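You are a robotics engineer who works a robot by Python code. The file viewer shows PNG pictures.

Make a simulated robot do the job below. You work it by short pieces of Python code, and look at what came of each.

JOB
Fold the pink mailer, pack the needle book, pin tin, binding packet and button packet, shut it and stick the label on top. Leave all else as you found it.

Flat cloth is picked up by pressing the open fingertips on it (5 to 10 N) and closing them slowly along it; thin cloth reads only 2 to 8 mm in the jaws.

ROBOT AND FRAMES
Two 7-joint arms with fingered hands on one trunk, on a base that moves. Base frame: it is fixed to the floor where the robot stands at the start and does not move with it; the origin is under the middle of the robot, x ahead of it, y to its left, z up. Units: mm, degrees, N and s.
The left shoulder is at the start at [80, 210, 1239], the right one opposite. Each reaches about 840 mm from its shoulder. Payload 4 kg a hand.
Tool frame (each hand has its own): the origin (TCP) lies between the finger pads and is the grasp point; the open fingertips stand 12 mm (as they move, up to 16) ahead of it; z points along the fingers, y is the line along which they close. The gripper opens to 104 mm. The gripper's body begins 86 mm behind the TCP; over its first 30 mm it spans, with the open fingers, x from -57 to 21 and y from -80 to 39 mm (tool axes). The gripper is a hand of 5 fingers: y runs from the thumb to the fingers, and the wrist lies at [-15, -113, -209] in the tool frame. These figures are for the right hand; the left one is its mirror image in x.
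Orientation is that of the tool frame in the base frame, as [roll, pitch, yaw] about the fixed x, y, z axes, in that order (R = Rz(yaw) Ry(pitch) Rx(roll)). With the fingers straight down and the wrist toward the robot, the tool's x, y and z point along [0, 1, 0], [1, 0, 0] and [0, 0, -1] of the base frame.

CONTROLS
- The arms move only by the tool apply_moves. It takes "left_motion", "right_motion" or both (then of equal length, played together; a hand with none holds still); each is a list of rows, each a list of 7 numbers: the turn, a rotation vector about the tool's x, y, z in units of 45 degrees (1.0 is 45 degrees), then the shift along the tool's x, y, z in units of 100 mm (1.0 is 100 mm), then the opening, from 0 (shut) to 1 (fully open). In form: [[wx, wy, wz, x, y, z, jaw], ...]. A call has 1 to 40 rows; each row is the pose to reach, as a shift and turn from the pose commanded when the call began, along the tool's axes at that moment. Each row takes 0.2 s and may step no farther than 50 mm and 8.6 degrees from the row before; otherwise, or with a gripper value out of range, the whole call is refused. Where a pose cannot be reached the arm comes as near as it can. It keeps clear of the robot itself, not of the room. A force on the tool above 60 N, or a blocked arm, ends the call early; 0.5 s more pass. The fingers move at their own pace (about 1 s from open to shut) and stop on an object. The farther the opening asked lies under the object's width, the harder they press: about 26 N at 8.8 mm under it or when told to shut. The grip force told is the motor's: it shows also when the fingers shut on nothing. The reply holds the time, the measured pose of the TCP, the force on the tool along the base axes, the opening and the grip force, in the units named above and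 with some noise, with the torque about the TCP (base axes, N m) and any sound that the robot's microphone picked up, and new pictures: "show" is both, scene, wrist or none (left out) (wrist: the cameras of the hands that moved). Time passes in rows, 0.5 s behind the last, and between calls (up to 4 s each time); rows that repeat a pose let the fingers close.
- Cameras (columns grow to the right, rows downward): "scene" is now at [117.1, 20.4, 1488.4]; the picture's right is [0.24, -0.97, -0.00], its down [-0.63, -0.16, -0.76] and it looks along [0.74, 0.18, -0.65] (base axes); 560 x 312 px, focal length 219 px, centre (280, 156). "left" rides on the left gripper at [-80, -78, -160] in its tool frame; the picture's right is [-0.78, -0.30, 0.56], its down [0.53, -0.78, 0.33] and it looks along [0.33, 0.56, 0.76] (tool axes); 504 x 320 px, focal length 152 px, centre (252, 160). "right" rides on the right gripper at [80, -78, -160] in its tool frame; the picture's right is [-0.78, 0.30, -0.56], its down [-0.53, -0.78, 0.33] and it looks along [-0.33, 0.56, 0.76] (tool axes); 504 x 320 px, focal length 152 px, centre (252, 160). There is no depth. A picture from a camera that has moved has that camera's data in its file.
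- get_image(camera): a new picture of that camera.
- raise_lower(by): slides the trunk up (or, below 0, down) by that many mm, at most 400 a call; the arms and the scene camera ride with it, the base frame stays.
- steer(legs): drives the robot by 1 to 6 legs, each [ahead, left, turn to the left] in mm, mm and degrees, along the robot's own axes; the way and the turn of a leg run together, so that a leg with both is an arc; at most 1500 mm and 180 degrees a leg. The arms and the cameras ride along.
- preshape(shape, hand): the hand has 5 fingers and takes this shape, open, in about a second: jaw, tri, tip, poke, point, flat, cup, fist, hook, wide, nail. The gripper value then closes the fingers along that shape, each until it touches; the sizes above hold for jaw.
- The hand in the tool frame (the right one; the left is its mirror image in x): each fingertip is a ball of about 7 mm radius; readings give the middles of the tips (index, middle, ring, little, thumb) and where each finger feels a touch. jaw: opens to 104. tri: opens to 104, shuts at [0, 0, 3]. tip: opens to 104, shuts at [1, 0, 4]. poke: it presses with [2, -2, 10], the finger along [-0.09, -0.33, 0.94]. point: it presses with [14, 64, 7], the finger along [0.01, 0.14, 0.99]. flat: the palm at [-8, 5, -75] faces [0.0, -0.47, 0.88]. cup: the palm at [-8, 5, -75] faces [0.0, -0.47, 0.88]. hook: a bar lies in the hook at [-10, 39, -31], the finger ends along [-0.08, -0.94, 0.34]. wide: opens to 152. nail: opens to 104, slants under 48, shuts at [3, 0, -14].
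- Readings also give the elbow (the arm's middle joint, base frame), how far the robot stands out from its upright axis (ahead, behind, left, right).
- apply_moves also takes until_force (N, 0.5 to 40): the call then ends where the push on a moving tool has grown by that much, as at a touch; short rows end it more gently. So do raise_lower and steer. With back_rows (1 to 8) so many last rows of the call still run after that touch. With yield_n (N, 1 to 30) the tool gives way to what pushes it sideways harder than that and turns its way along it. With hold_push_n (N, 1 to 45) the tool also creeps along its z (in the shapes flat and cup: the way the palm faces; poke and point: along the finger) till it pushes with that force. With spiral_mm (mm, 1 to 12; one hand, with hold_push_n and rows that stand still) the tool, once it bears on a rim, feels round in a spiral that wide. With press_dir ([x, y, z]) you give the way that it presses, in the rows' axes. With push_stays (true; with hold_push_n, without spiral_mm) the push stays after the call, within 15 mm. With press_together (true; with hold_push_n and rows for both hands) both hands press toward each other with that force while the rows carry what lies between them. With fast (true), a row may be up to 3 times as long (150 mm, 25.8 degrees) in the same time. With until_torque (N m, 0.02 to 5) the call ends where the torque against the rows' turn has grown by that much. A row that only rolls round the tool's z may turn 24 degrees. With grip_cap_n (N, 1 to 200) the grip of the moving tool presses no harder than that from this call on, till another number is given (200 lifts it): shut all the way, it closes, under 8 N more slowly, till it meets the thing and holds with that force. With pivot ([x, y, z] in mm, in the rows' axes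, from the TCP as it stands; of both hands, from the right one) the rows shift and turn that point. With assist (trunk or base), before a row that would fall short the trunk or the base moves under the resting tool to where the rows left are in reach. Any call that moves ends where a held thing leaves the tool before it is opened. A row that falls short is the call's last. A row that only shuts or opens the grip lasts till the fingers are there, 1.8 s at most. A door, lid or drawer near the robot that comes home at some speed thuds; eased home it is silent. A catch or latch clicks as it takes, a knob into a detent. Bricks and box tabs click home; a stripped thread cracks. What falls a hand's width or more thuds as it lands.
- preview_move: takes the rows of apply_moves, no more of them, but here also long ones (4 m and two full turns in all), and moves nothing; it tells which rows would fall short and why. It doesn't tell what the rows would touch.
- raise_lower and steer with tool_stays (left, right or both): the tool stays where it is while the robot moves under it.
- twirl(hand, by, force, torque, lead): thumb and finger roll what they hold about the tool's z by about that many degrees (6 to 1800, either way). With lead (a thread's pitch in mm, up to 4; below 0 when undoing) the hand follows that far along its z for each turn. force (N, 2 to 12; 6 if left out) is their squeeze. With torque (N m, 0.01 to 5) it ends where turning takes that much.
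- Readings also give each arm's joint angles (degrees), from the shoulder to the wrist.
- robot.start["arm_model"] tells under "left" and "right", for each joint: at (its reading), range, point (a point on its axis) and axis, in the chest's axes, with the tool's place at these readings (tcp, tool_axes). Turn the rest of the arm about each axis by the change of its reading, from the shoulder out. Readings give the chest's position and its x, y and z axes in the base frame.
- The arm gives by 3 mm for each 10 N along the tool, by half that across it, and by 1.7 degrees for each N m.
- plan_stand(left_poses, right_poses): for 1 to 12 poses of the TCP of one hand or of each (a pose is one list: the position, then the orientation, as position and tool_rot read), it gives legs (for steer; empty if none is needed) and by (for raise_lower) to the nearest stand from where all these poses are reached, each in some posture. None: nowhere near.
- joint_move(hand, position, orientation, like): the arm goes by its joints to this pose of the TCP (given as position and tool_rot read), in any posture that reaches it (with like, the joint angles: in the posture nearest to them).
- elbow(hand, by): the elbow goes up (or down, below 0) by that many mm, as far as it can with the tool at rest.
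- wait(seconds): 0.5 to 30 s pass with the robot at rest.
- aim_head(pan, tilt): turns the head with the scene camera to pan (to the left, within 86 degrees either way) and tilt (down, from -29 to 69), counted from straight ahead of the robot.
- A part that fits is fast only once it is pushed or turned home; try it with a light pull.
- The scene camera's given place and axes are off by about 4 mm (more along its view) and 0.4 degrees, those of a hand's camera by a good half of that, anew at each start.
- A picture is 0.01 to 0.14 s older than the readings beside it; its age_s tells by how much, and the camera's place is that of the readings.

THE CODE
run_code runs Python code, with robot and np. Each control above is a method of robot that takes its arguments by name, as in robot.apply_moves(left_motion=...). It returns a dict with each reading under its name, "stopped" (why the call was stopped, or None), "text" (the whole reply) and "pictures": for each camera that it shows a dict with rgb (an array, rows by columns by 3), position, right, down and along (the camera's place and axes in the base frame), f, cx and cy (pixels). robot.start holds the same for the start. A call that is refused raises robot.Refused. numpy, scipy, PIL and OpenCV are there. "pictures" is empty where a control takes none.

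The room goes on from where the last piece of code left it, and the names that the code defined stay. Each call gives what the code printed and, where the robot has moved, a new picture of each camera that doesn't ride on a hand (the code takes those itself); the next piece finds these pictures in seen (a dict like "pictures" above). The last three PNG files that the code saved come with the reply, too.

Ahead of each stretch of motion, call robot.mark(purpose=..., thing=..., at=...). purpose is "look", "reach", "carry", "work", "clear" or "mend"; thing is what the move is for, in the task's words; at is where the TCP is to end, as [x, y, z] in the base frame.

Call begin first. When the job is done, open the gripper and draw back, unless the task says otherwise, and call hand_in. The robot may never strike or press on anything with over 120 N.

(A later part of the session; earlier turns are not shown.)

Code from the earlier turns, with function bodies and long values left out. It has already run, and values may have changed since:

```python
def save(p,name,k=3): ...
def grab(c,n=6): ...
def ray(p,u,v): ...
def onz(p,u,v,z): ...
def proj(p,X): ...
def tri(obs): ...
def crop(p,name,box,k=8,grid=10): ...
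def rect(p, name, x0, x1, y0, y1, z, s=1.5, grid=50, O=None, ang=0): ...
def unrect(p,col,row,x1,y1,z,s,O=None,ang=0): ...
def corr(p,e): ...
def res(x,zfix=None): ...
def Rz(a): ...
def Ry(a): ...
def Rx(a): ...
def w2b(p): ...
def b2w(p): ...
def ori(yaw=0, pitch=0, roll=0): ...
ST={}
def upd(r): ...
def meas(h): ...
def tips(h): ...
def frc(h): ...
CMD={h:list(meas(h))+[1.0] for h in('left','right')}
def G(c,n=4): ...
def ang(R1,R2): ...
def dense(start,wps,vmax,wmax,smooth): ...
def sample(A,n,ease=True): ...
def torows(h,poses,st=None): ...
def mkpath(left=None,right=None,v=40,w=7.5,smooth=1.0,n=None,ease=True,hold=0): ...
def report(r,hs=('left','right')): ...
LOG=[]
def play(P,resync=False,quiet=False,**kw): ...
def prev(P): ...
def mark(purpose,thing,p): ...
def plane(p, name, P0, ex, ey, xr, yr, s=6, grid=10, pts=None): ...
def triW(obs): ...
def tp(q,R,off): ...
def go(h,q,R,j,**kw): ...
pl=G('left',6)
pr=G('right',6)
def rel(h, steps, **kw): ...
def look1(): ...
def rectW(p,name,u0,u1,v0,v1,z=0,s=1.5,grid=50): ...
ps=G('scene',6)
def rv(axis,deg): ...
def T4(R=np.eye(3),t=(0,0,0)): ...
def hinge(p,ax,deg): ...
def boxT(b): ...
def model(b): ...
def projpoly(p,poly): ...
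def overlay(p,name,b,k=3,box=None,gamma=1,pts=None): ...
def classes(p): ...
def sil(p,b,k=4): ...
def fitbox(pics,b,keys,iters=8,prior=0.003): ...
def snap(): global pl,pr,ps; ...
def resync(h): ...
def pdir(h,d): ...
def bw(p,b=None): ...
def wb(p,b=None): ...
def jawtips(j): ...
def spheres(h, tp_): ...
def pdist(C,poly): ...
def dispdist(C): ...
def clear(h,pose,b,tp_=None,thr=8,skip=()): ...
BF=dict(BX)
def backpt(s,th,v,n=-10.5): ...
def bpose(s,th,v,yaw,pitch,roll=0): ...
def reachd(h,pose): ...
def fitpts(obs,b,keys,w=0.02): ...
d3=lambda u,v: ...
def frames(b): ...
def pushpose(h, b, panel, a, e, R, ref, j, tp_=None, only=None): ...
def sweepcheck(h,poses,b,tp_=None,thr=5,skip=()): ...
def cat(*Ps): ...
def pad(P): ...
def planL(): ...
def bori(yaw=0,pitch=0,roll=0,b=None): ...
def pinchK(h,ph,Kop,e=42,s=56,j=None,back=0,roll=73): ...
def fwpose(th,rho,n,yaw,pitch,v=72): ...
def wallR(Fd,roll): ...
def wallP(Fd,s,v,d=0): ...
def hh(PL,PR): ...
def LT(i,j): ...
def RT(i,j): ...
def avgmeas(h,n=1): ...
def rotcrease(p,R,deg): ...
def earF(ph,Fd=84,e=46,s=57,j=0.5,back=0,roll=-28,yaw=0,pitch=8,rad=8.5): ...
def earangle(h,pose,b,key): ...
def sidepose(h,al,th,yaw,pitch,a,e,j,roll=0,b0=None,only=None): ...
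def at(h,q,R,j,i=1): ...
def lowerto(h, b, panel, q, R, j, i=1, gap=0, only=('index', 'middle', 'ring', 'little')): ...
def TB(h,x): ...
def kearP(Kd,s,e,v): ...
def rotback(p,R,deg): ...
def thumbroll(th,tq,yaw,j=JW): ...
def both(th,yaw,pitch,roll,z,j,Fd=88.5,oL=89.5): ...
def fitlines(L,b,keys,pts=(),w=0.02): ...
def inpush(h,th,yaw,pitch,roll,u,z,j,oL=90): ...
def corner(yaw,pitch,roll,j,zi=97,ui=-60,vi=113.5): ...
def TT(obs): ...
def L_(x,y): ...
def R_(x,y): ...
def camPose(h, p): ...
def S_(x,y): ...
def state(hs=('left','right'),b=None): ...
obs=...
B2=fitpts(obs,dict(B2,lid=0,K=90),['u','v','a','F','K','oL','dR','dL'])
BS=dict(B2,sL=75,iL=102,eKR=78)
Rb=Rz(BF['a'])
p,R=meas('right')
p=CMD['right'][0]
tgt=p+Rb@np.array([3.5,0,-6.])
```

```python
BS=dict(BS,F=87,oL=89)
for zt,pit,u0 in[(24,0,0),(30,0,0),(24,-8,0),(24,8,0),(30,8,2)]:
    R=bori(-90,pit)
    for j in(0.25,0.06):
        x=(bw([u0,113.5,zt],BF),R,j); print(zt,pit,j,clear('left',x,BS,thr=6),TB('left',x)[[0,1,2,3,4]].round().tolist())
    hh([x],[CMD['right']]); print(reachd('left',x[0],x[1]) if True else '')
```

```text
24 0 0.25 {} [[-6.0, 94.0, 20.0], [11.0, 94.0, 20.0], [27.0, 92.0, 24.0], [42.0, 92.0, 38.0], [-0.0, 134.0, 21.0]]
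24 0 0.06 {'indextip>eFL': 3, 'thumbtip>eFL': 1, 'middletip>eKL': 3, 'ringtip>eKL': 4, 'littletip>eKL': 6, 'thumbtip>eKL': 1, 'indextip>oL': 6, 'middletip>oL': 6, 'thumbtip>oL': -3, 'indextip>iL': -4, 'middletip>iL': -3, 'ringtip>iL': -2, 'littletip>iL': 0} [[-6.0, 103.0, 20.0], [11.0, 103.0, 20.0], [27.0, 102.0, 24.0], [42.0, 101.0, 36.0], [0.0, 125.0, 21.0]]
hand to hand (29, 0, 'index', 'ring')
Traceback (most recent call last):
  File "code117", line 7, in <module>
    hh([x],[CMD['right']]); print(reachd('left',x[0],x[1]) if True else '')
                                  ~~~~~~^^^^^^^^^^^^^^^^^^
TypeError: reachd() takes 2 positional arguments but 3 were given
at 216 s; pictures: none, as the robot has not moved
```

```python
p,R=meas('left'); CMD['left']=[p-0.73*frc('left')*[.6,.6,1],R,1.0]
pL=p+Rb@np.array([3,-5,7.])
pr_,Rr,jr=CMD['right']
pR=pr_+Rb@np.array([-1.5,-2,-4.])
mark('work','pink mailer',pL)
P={'left':[[p+np.array([0,0,-4.]),R,1.0],[p+Rb@np.array([1,-2,3.]),R,1.0],[pL,R,1.0]],'right':[[(pr_+pR)/2,Rr,0],[pR,Rr,0],[pR,Rr,0]]}
r=play(P); state()
```

```text
t 217.5 stopped: None
  left p [-65.6 185.2  53.8] err [-0.4  1.1  6.1] aerr 1.6 F [-0.  -1.2  0.4] T [-0.02  0.03  0.  ] w 103.0 g 0.1 q [ 31.  61. -67.  71.  64. -98. -82.] elb [-299.  343.  235.]
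  right p [-140.6  170.5   63.3] err [-0.3  1.6  2.1] aerr 0.5 F [-1.4  1.1  5.4] T [ 0.08  0.09 -0.04] w 8.6 g 15.8 q [-37.  27. -48.  72. -59. -81. 113.] elb [-401. -168.  114.]
  > left_touch: [[-6.2, 45.0, 8.7], -, -, -, -]
  > right_touch: [[8.2, 5.3, 0.9], -, -, -, [3.0, -1.5, 2.5]]
  > left joints allow a turn about the tool's z of: [110.0, -110.0]
  > right joints allow a turn about the tool's z of: [90.0, -150.0]
left tips [[-18.7, 102.2, 24.4], [-1.5, 94.8, 21.0], [14.8, 95.0, 24.2], [32.0, 89.8, 42.1], [-19.9, 199.1, 79.2]] 
   touch [[-19.7, 108.8, 23.5], None, None, None, None] Fbox [ 0.6 -1.1  0.4]
right tips [[-69.7, 103.7, 67.3], [-63.1, 88.6, 59.8], [-59.6, 74.0, 54.4], [-57.0, 54.8, 57.1], [-79.8, 98.7, 58.9]] 
   touch [[-73.2, 103.2, 67.7], None, None, None, [-75.8, 99.2, 60.4]] Fbox [-1.8  0.3  5.4]
at 218 s; pictures: scene
```

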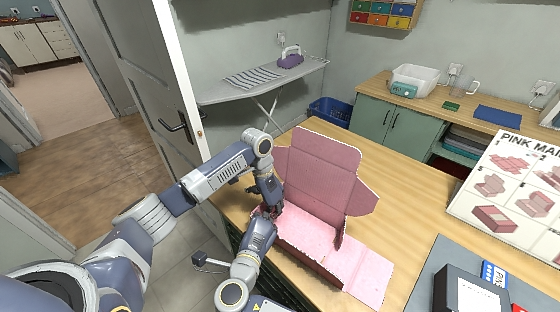

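```python
print(ST['left_fingertips'],ST['right_fingertips'])
snap()
overlay(pl,'l.png',None,k=5,box=(60,0,330,220),gamma=0.7)
overlay(pr,'r.png',None,k=14,box=(205,140,295,225),gamma=0.6)
overlay(ps,'s.png',None,k=6,box=(235,120,405,312),gamma=0.8)
```

```text
[[-5.8, 50.4, 4.8], [10.8, 59.7, 3.5], [27.0, 59.1, 0.1], [43.6, 56.5, -18.9], [0.6, -60.7, 1.9]] [[7.0, 7.9, 3.1], [-11.0, 7.3, 2.6], [-26.6, 5.6, -0.4], [-42.3, 7.5, -12.0], [3.5, -5.6, 1.5]]
at 218 s; pictures: l.png, r.png, s.png
```

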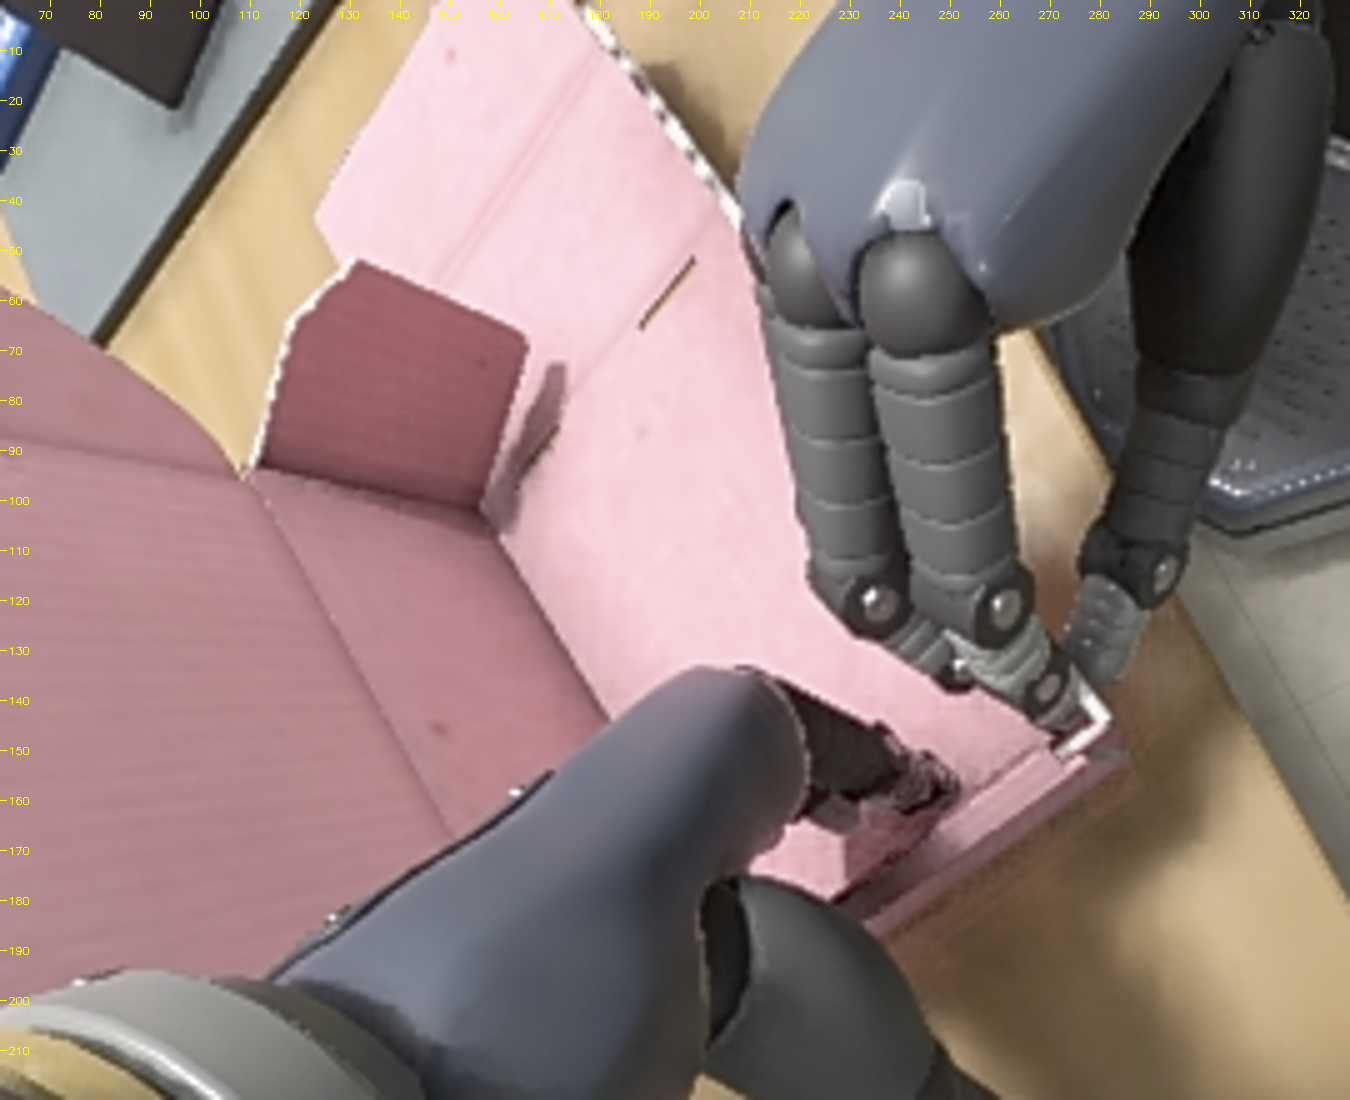

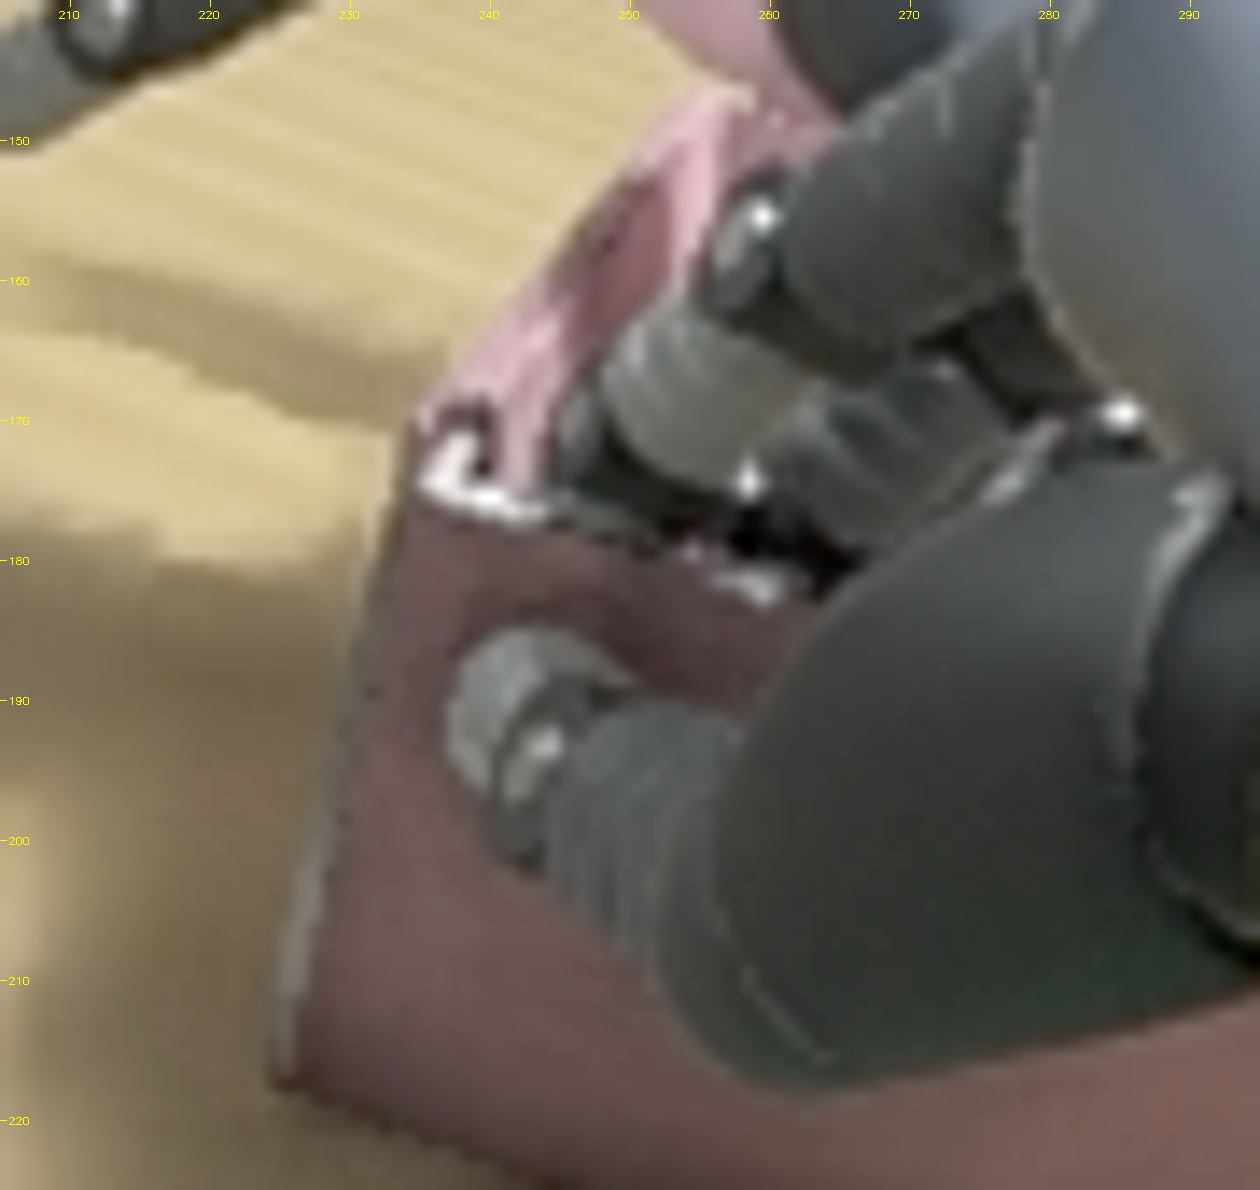

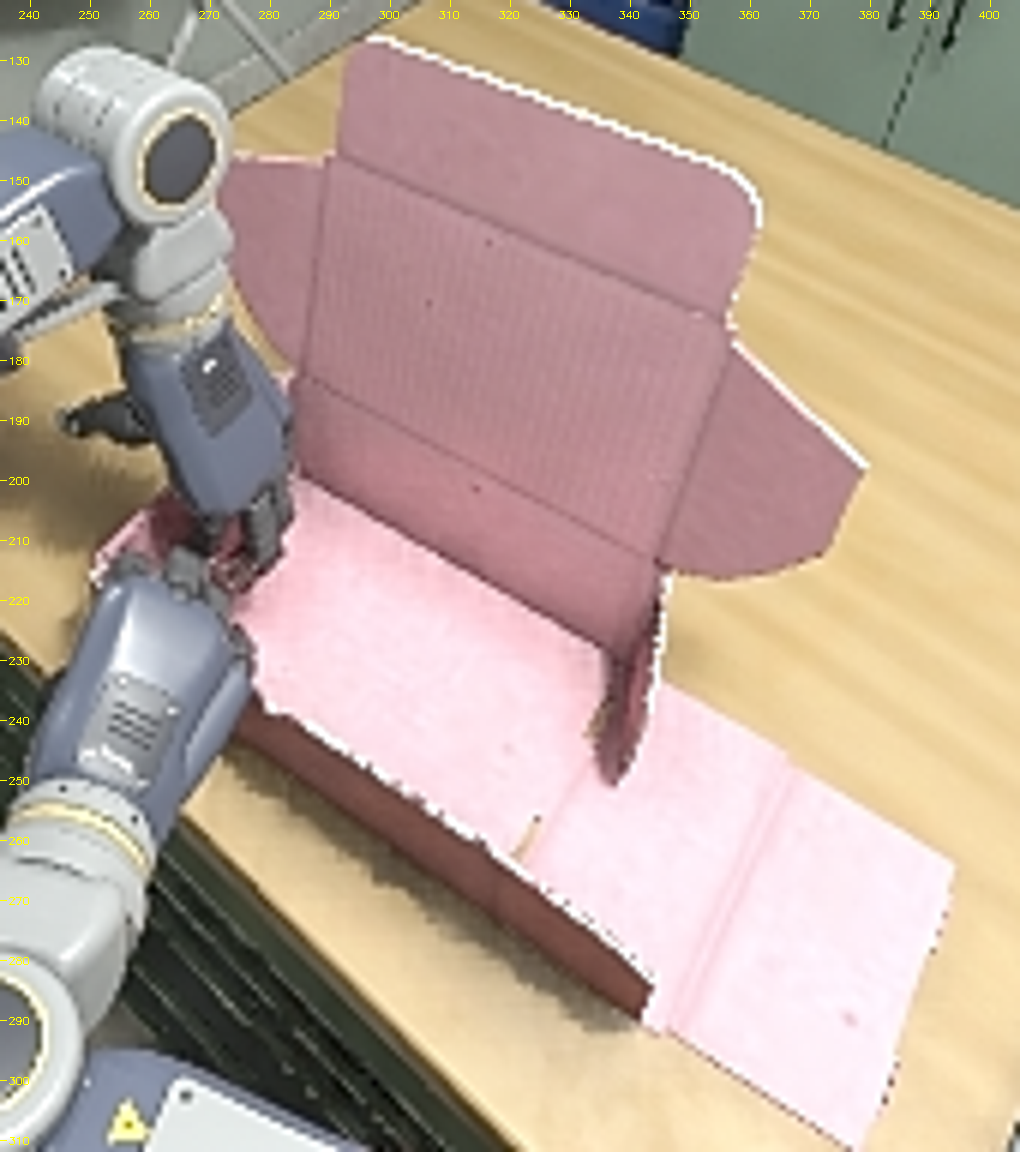

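```python
import re
for i,t in enumerate(LOG[-26:],len(LOG)-26):
    d={l.split(':')[0]:l.split(':',1)[1] for l in t.split('\n') if ':' in l}
    tp_=eval(d['left_fingertips'])
    print(i,d['time'],'w',d['left_width'],'g',d['left_grasp_force'],'F',d['left_force'],'y',[x[1] for x in tp_],'touch',d.get('left_touch','')[:110], [l for l in t.split('\n') if 'stop' in l.lower()])
```

```text
42  141.2 w  82.4 g  0.0 F  [-1.6, -0.3, 5.9] y [47.7, 48.9, 48.5, 49.6, -49.6] touch  [-, [7.9, 50.2, 11.9], -, -, -] ["stopped in row 4 (left hand): the force on the tool changed by as much as was asked; the commanded pose now lies on the row's line, as far along as the tool got"]
43  143.9 w  82.2 g  0.1 F  [-1.2, -0.2, 1.3] y [49.6, 48.9, 48.5, 49.6, -49.6] touch  [[-7.7, 47.8, 9.2], -, -, -, -] []
44  148.5 w  76.6 g  0.5 F  [-0.3, 0.3, 1.6] y [46.2, 42.9, 38.7, 41.1, -46.0] touch  [[-7.1, 45.1, 10.0], -, -, -, [3.4, -40.3, 6.3]] []
45  151.8 w  83.9 g  0.1 F  [0.4, 0.7, 0.4] y [49.3, 48.7, 49.7, 48.7, -50.3] touch  [[-6.8, 46.7, 9.4], -, -, -, -] []
46  153.0 w  85.2 g  0.1 F  [0.1, -0.4, 1.6] y [48.2, 48.7, 49.7, 48.7, -50.3] touch  [[-7.3, 46.4, 10.4], -, -, -, -] []
47  155.4 w  79.8 g  0.1 F  [-1.3, -3.9, 4.4] y [48.2, 48.0, 51.1, 48.7, -48.7] touch  [-, -, [30.2, 54.1, 7.6], -, [3.6, -43.4, 3.1]] []
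48  163.4 w  73.6 g  4.8 F  [0.9, -2.3, 4.4] y [44.1, 43.9, 45.7, 39.9, -37.7] touch  [[-5.2, 40.2, 7.6], [11.1, 39.7, 7.9], -, -, -] []
49  167.6 w  73.6 g  5.1 F  [1.2, -2.5, 3.4] y [44.1, 43.9, 45.7, 39.9, -37.7] touch  [[-5.9, 40.0, 7.8], [11.2, 40.1, 6.8], -, -, -] []
50  171.8 w  72.5 g  0.2 F  [6.8, -6.9, 0.7] y [42.9, 42.3, 42.5, 45.3, -44.8] touch  [[-6.3, 37.8, 7.5], [10.8, 37.8, 6.8], [26.9, 37.4, 3.8], -, -] ["stopped in row 5 (left hand): the force on the tool changed by as much as was asked; the commanded pose now lies on the row's line, as far along as the tool got"]
51  174.7 w  82.3 g  0.1 F  [-1.2, -2.0, 2.6] y [48.9, 47.8, 48.8, 49.7, -49.3] touch  [-, -, [31.2, 50.8, 7.1], -, [1.6, -41.0, -31.6]] []
52  175.9 w  85.9 g  0.8 F  [-1.2, -2.2, 1.8] y [48.9, 47.8, 50.6, 49.7, -49.5] touch  [-, -, [32.1, 52.0, 7.2], -, [0.9, -39.7, -32.8]] []
53  178.1 w  78.8 g  0.6 F  [-0.2, -0.5, 0.1] y [43.5, 45.1, 40.2, 42.2, -49.7] touch  [-, -, [31.3, 40.6, 8.2], -, [2.2, -42.1, 4.5]] []
54  180.9 w  93.5 g  0.1 F  [1.1, -2.6, 2.8] y [58.3, 59.4, 59.2, 58.6, -56.0] touch  [-, -, [32.4, 60.0, 5.2], [47.4, 56.3, -16.1], [-2.1, -34.9, -53.0]] []
55  186.5 w  93.2 g  0.0 F  [3.2, -8.0, 1.1] y [58.3, 59.4, 60.8, 58.8, -56.2] touch  [-, -, -, [43.8, 56.1, -19.7], [-1.7, -35.2, -53.3]] []
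56  188.6 w  95.6 g  0.0 F  [1.2, -1.5, 1.3] y [58.3, 59.4, 60.1, 51.9, -58.1] touch  [-, -, -, [51.9, 51.2, -14.9], -] []
57  197.9 w  103.1 g  0.0 F  [-0.1, -1.4, 1.6] y [58.3, 59.4, 60.1, 47.2, -60.1] touch  [-, -, -, [39.9, 43.2, -12.7], -] []
58  199.8 w  103.7 g  0.0 F  [4.6, -8.4, -0.4] y [59.0, 60.2, 59.8, 48.2, -60.1] touch  [[-5.7, 47.8, -8.5], [11.2, 56.3, 6.3], [26.8, 53.6, 4.3], [40.9, 44.6, -14.5], -] []
59  201.5 w  101.4 g  0.0 F  [2.0, -7.5, 20.6] y [56.2, 56.5, 59.1, 45.3, -59.4] touch  [[-6.0, 50.5, 5.5], [7.7, 56.9, 10.3], -, [39.9, 42.4, -12.7], -] []
60  206.2 w  100.7 g  0.0 F  [-0.6, -6.2, 17.6] y [54.9, 58.6, 59.1, 46.7, -60.7] touch  [[-5.3, 50.5, 6.3], [8.3, 61.3, 11.0], -, [41.2, 41.3, -12.6], -] []
61  208.1 w  100.9 g  0.1 F  [3.2, -1.7, 19.2] y [53.4, 56.8, 59.1, 47.4, -60.7] touch  [[-4.8, 49.5, 6.0], [8.5, 61.1, 12.2], -, [40.4, 41.8, -13.2], -] []
62  209.6 w  101.2 g  0.0 F  [5.0, -0.7, 18.6] y [55.4, 58.7, 59.1, 46.6, -60.7] touch  [[-5.7, 50.9, 6.1], [7.8, 61.4, 11.2], -, [40.8, 43.5, -12.9], -] ["stopped in row 5 (right hand): the force on the tool changed by as much as was asked (hand on the other arm); the commanded pose now lies on the row's line, as far along as the tool got"]
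63  211.5 w  101.2 g  0.0 F  [4.7, 0.2, 18.7] y [54.2, 58.7, 59.1, 47.4, -60.7] touch  [[-5.0, 49.9, 6.1], [8.4, 61.9, 12.6], -, [42.2, 42.6, -13.3], -] []
64  213.2 w  101.1 g  0.1 F  [5.2, 1.6, 17.3] y [54.2, 58.7, 59.1, 45.9, -60.7] touch  [[-5.6, 50.4, 5.2], [8.3, 60.7, 11.3], -, [40.5, 42.0, -11.9], -] []
65  214.8 w  101.0 g  0.1 F  [1.1, 1.3, 17.7] y [53.1, 60.8, 59.1, 55.7, -60.7] touch  [[-5.3, 47.7, 5.9], [8.6, 62.8, 10.9], -, -, -] []
66  215.7 w  101.2 g  0.0 F  [2.2, 0.0, 17.6] y [50.9, 58.6, 59.1, 55.7, -60.7] touch  [[-5.5, 46.4, 7.2], [8.6, 61.5, 12.4], -, -, -] []
67  217.5 w  103.0 g  0.1 F  [0.8, -0.9, 0.4] y [50.4, 59.7, 59.1, 56.5, -60.7] touch  [[-6.2, 45.0, 8.7], -, -, -, -] []
at 218 s; pictures: none, as the robot has not moved
```

```python
def S_(x,y): return (235+x/6,120+y/6)
def l5(x,y): return (60+x/5,y/5)
def r14(x,y): return (205+x/14,140+y/14)
obs=[(pl,'front',2,l5(1103,718)),(pr,'front',2,r14(438,482)),
     (pl,'oL',3,l5(1085,760)),(pr,'oL',3,r14(418,420)),(pl,'oL',0,l5(1128,762)),(pr,'oL',0,r14(283,1075)),(pr,'oL',2,r14(705,92)),
     (pl,'iR',2,l5(315,217)),(pl,'back',1,l5(256,470)),(pl,'bottom',1,l5(490,525)),(pl,'eKR',4,l5(528,345)),(pl,'eKR',3,l5(358,262)),
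     (ps,'iR',2,S_(955,865)),(ps,'iR',3,S_(858,1152)),(ps,'dR',2,S_(867,465)),(ps,'oR',1,S_(660,682)),(ps,'bottom',2,S_(297,472)),(ps,'lid',1,S_(733,325)),(ps,'lid',2,S_(327,155))]
B2=fitpts(obs,dict(BS,lid=0,K=83),['u','v','a','F','K','oL','dR','eKR','lid'])
BF.update(u=B2['u'],v=B2['v'],a=B2['a']); BS=dict(B2,sL=75,iL=92); Rb=Rz(BF['a'])
state()
overlay(pl,'l.png',BS,k=5,box=(60,0,330,220),gamma=0.7)
overlay(ps,'s.png',BS,k=6,box=(235,120,405,312),gamma=0.8)
```

```text
{'u': -97.3, 'v': 52.4, 'a': -21.6, 'F': 83.6, 'K': 83.4, 'oL': 89.0, 'dR': 9.3, 'eKR': 77.8, 'lid': -1.6} res [ 0.3  0.4 -0.3 -0.3 -1.   0.3  0.3  0.1 -0.1 -2.1 -0.2  1.  -1.5 -0.3
 -1.8  0.1 -5.6 -1.  -3.1 -2.9  2.  -0.5 -0.6  0.1 -0.5 -0.4 -0.2  0.4
 -0.5 -0.4 -4.  -2.1 -3.5 -1.5  0.1  0.6 -0.  -0.4]
left tips [[-27.4, 93.3, 24.4], [-11.3, 83.7, 21.0], [4.8, 81.8, 24.2], [21.2, 74.4, 42.1], [-15.9, 189.5, 79.2]] 
   touch [[-27.5, 99.9, 23.5], None, None, None, None] Fbox [ 0.4 -1.1  0.4]
right tips [[-77.8, 101.5, 67.3], [-73.2, 85.7, 59.8], [-71.6, 70.7, 54.4], [-71.6, 51.3, 57.1], [-88.4, 97.8, 58.9]] 
   touch [[-81.3, 101.4, 67.7], None, None, None, [-84.4, 97.8, 60.4]] Fbox [-1.7  0.6  5.4]
at 218 s; pictures: l.png, s.png
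```

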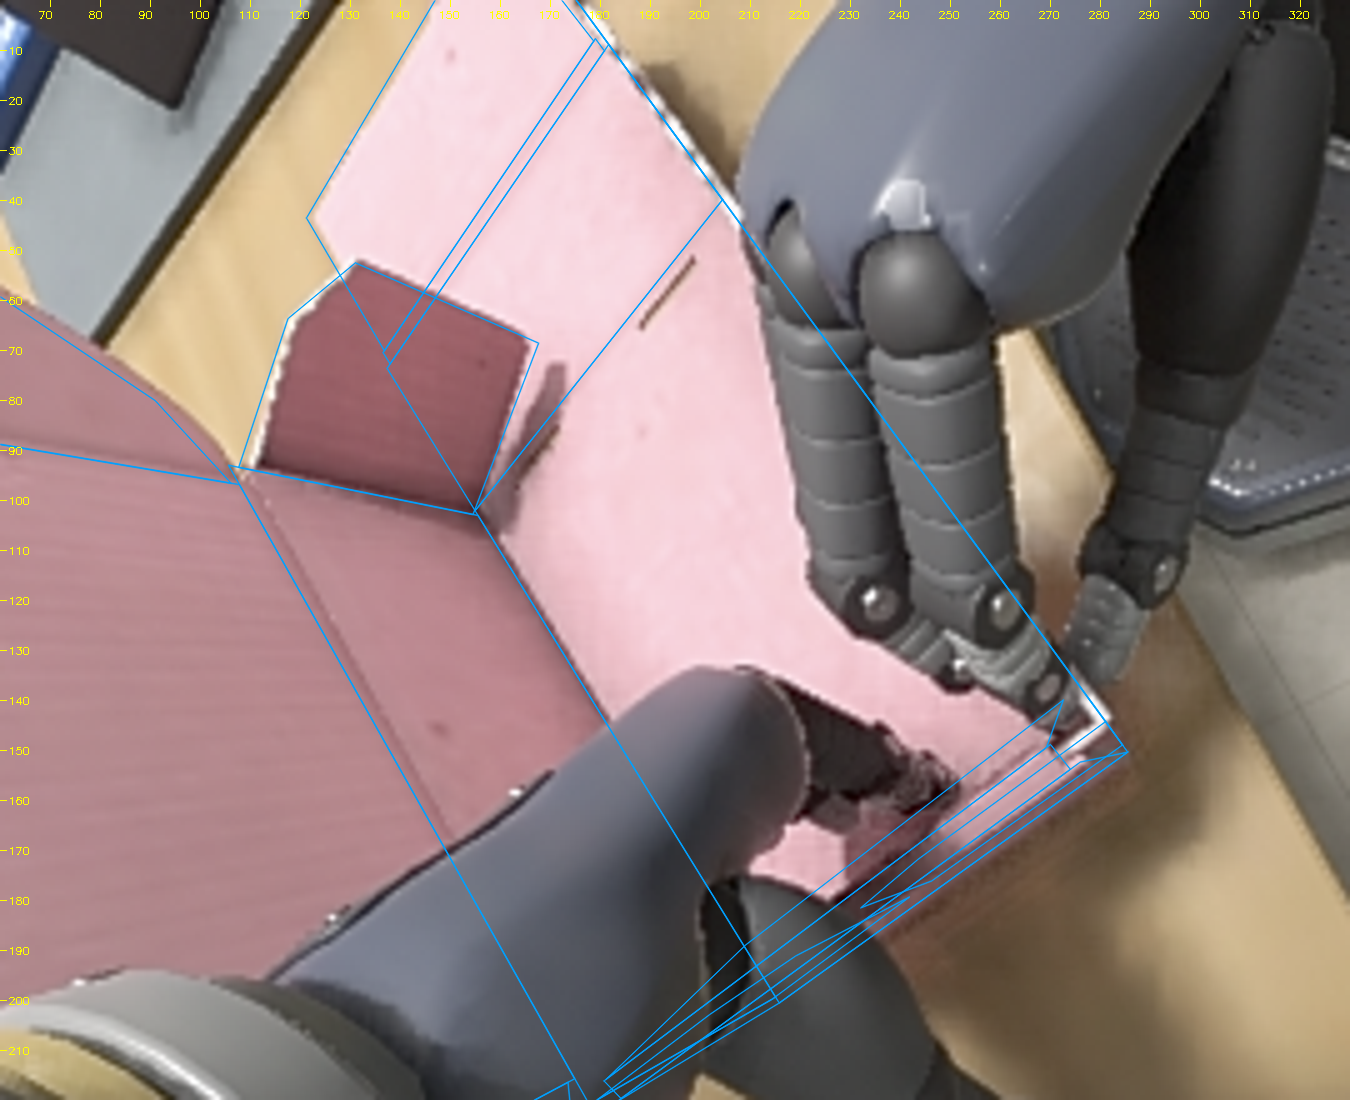

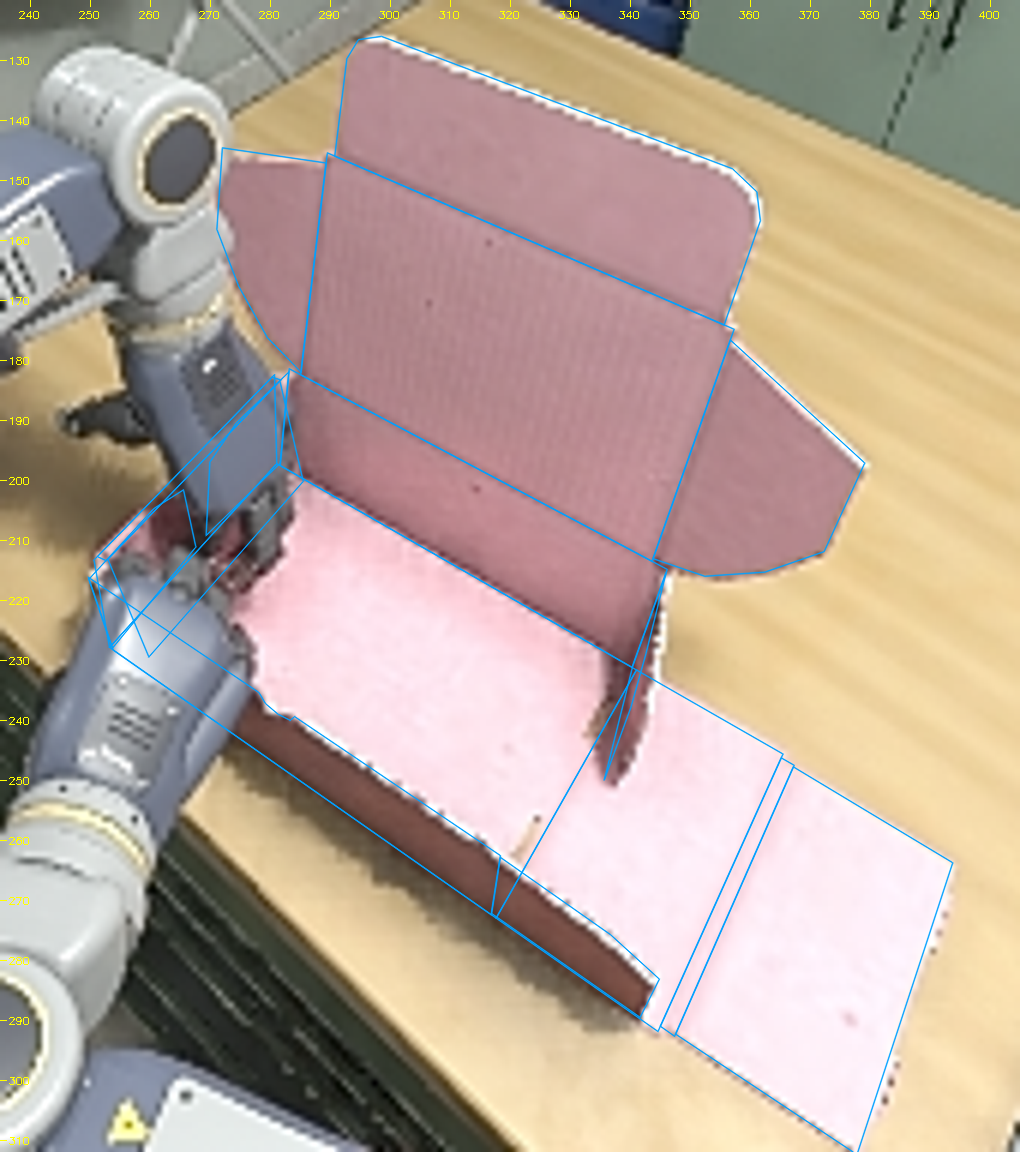

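```python
resync('left'); p,R=meas('left'); CMD['left']=[p,R,1.0]
def lp(pit,j,v=94,z=21,u=-12): return at('left',[u,v,z],bori(-90,pit),j,0)
wps=[lp(-21,0.8,92,22,-20),lp(-13,0.55,93,21,-12)]
P=mkpath(left=wps,v=20,w=4); 
# let the hand lead the jaw by one row
js=[1.0]+[x[2] for x in P['left']]; P['left']=[[x[0],x[1],js[i]] for i,x in enumerate(P['left'])]+[P['left'][-1]]
sweepcheck('left',P['left'],BS,thr=4); hh(P['left'],[CMD['right']]*len(P['left'])); prev(P)
mark('work','pink mailer',lp(0,0.06,103,20,-6)[0])
r=play(P); state(); print(ST['left_fingertips'])
```

```text
left 7 rows; near: {'indextip>iL': (-4, 6), 'middletip>iL': (-4, 6), 'ringtip>iL': (-1, 6)}
hand to hand (24, 0, 'index', 'middle')
7 rows: every row is in reach
left fingertips at the last pose, as now bent (base frame): [[620.0, 505.0, 866.0], [639.0, 501.0, 865.0], [654.0, 506.0, 869.0], [670.0, 511.0, 889.0], [587.0, 605.0, 895.0]]
t 220.5 stopped: None
  left p [-57.2 172.9  32.8] err [-0.7  0.8 -0.9] aerr 0.2 F [ 0.6 -2.6  0.3] T [-0.04  0.03  0.  ] w 57.3 g 0.0 q [ 30.  59. -60.  59.  72. -96. -91.] elb [-297.  333.  227.]
  right p [-139.3  171.6   64.4] err [1.  2.8 3.2] aerr 0.7 F [0.7 2.6 5.7] T [-0.01  0.09  0.16] w 8.0 g 16.1 q [-37.  27. -48.  72. -59. -80. 112.] elb [-401. -165.  112.]
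  > left_touch: [[-7.0, 33.0, 7.5], [11.2, 30.5, 6.8], -, -, -]
  > right_touch: [[4.4, 2.6, -0.2], [-9.6, 1.6, -0.5], -, [-48.0, 13.7, -36.5], [0.3, -2.8, 3.3]]
  > left joints allow a turn about the tool's z of: [90.0, -130.0]
left tips [[-13.6, 91.2, 19.0], [3.4, 92.2, 19.2], [20.5, 91.4, 23.3], [35.0, 86.8, 34.3], [-6.9, 162.7, 36.1]] 
   touch [[-14.0, 96.3, 16.7], [4.2, 98.6, 17.9], None, None, None] Fbox [ 1.5 -2.2  0.3]
right tips [[-77.3, 98.9, 66.6], [-72.4, 87.3, 60.9], [-70.0, 72.9, 54.9], [-68.4, 53.5, 58.5], [-88.1, 97.3, 58.4]] 
   touch [[-82.2, 99.1, 66.4], [-79.0, 86.9, 60.2], None, [-76.4, 35.5, 76.3], [-83.5, 97.4, 59.1]] Fbox [-0.3  2.7  5.7]
[[-6.6, 37.5, 4.1], [10.4, 36.4, 4.1], [27.5, 36.3, 0.0], [42.1, 38.3, -11.8], [0.0, -36.1, 3.3]]
at 221 s; pictures: scene
```

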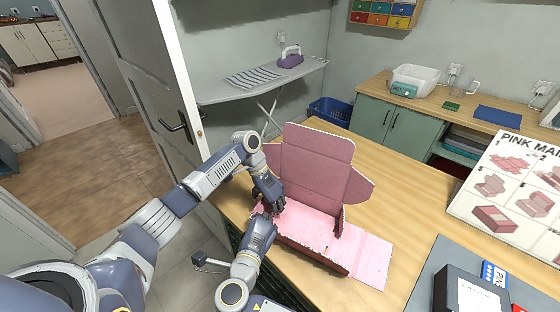

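```python
snap()
B3=fitbox([ps],dict(BS,a=-16,u=-88,v=60),['u','v','a','K'],6)
overlay(pl,'l.png',B3,k=5,box=(60,0,330,240),gamma=0.7)
overlay(pr,'r.png',B3,k=14,box=(205,140,295,225),gamma=0.6)
overlay(ps,'s.png',B3,k=6,box=(235,115,405,312),gamma=0.8)
```

```text
{'u': -72.3, 'v': 56.6, 'a': -14.1, 'K': 86.1} rms 0.0780
at 221 s; pictures: l.png, r.png, s.png
```

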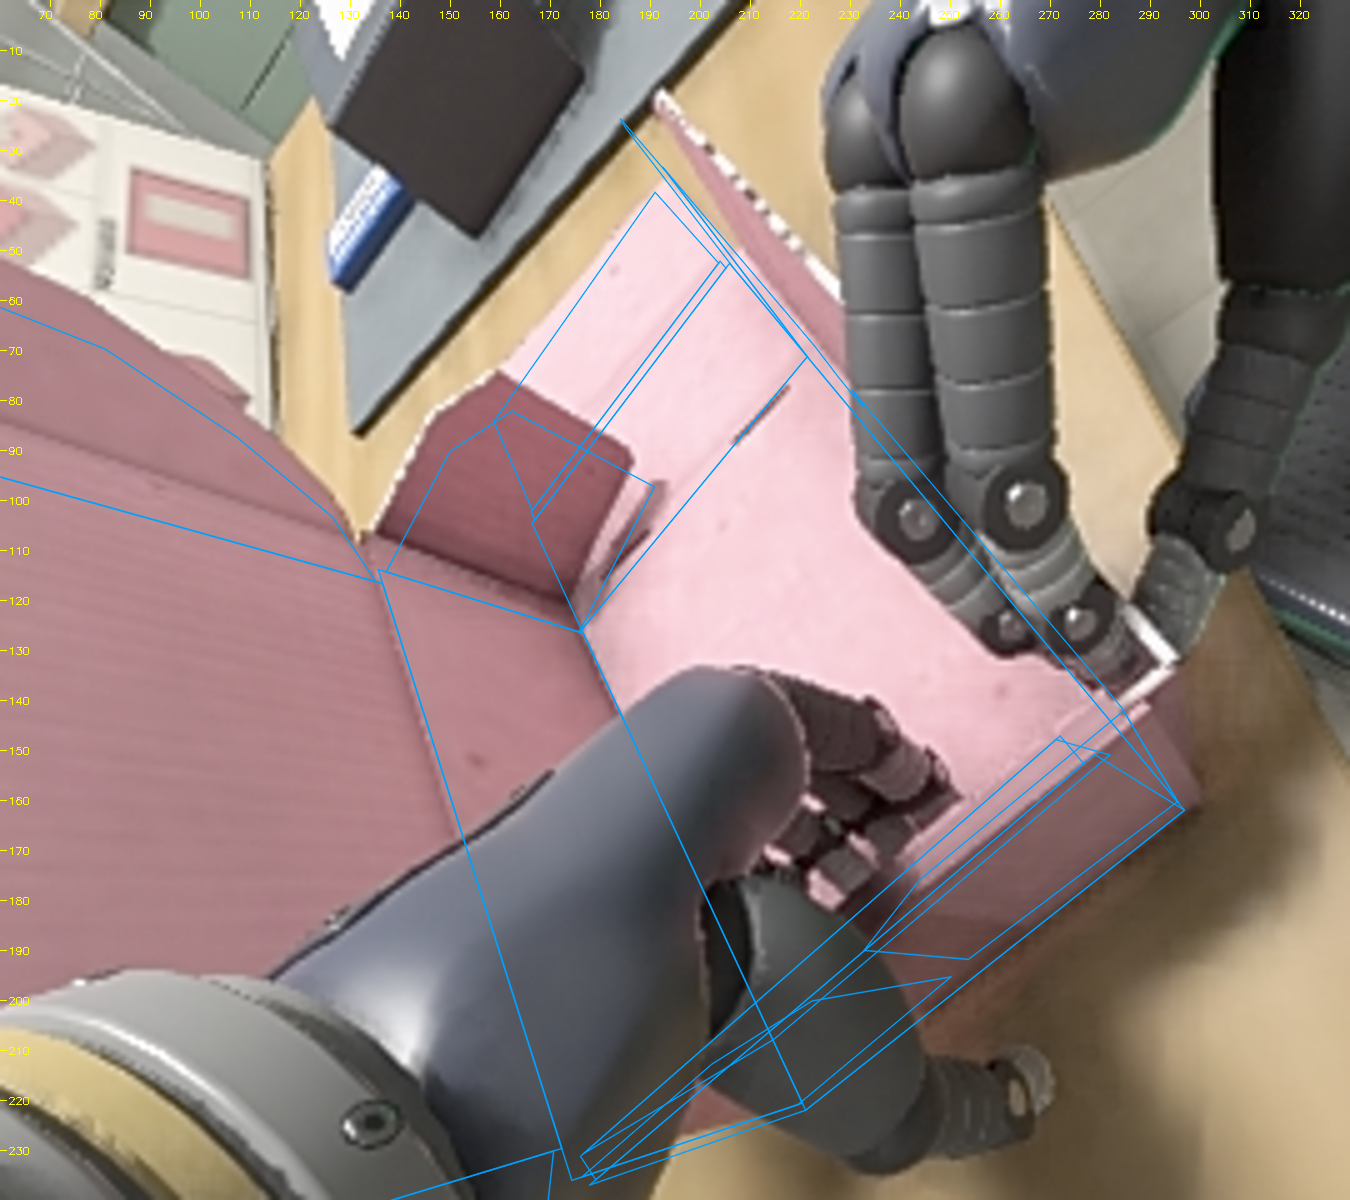

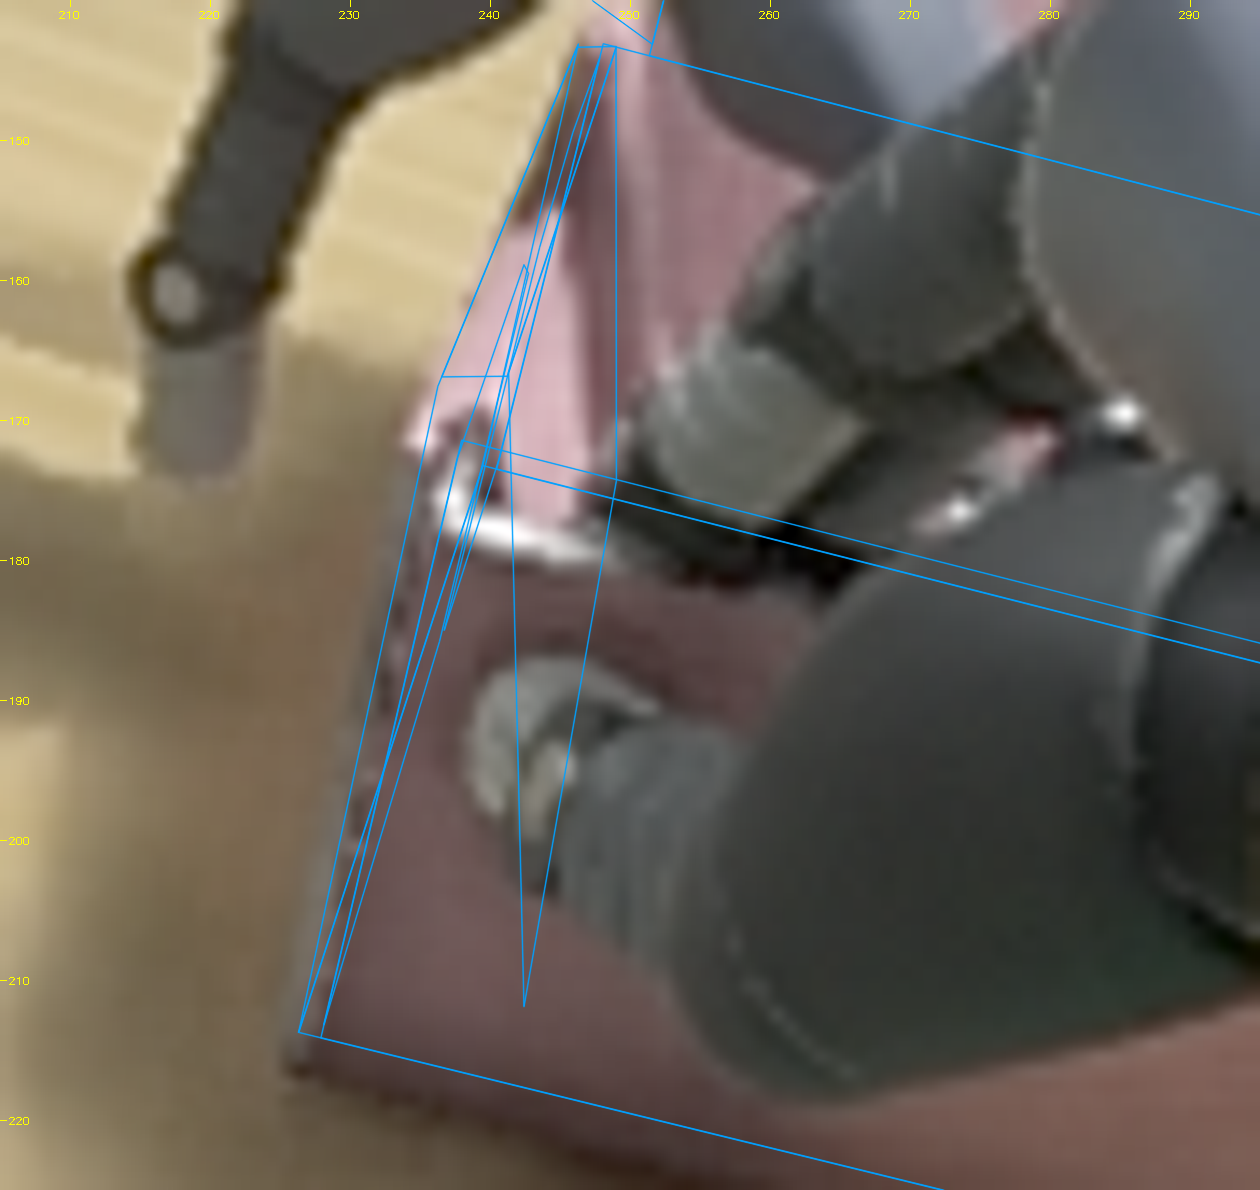

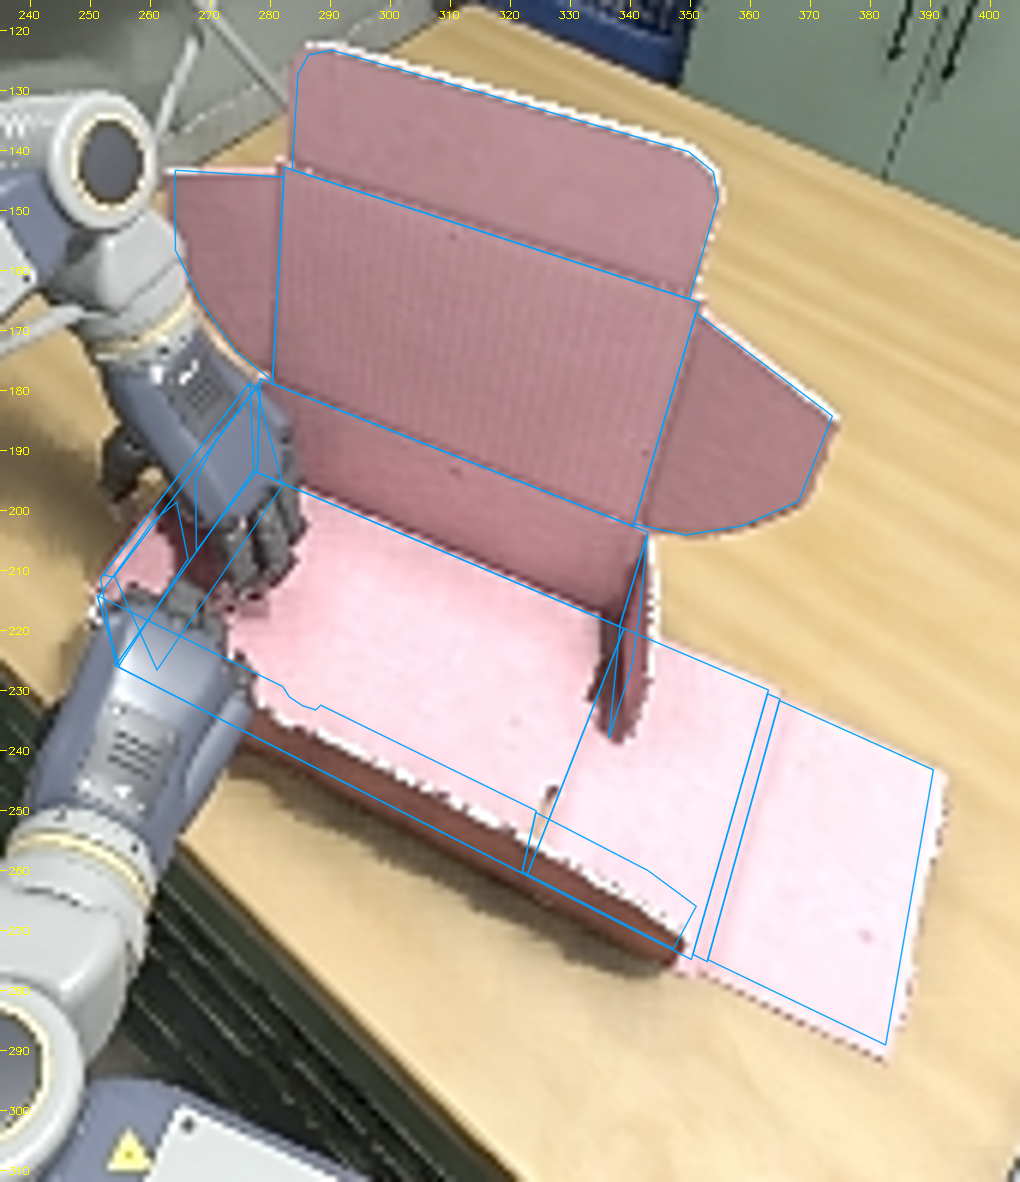

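```python
def S_(x,y): return (235+x/6,115+y/6)
obs=[(pl,'front',2,l5(1168,662)),(pr,'front',2,r14(455,520)),
     (pl,'oL',3,l5(1145,705)),(pr,'oL',3,r14(412,438)),(pl,'oL',0,l5(1198,800)),(pr,'oL',0,r14(290,1062)),
     (pl,'back',1,l5(372,535)),(pl,'bottom',1,l5(580,622)),(pl,'eKR',4,l5(635,457)),(pl,'eKR',3,l5(497,372)),(pl,'eFR',3,l5(658,92)),
     (ps,'iR',2,S_(947,773)),(ps,'iR',3,S_(888,1060)),(ps,'dR',2,S_(837,417)),(ps,'dL',2,S_(165,172)),(ps,'oR',1,S_(650,635)),(ps,'lid',1,S_(703,295)),(ps,'lid',2,S_(280,160))]
B3=fitpts(obs,B3,['u','v','a','z','rx','F','K','oL','dR','eKR','lid'])
state(b=B3)
print(wb(bw([0,113.5,20],B3),BF), wb(bw([-76.5,98,60],B3),BF))
```

```text
{'u': -79.8, 'v': 56.3, 'a': -14.1, 'z': 2.9, 'rx': -0.9, 'F': 80.6, 'K': 88.9, 'oL': 87.8, 'dR': 11.2, 'eKR': 60.0, 'lid': -9.2} res [ 0.4 -0.3 -0.3 -1.3 -3.1  5.   0.4 -1.5  0.7 -2.7  0.9  1.6  2.1  1.2
  0.5 -2.  -0.1 -0.2  0.2  0.1 -4.9 -0.2 -1.4  0.8  0.6 -0.2 -1.2 -0.7
  1.3  0.4 -4.3  0.2 -1.   0.3  0.5  1.2]
left tips [[-17.7, 83.8, 18.9], [-0.7, 82.6, 19.1], [16.1, 79.5, 23.1], [30.0, 72.9, 34.1], [-1.8, 153.6, 37.1]] 
   touch [[-17.4, 89.0, 16.7], [0.9, 88.8, 17.9], None, None, None] Fbox [ 1.2 -2.4  0.3]
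right tips [[-79.9, 99.0, 66.7], [-76.5, 86.9, 60.9], [-76.0, 72.4, 54.7], [-76.9, 52.9, 57.9], [-90.8, 98.9, 58.6]] 
   touch [[-84.7, 99.8, 66.6], [-83.0, 87.4, 60.2], None, [-87.2, 35.8, 75.5], [-86.2, 98.4, 59.2]] Fbox [0.  2.7 5.7]
[9.17820854e-02 1.22918905e+02 1.96232482e+01] [-73.8404924   98.26349521  59.85544408]
at 221 s; pictures: none, as the robot has not moved
```

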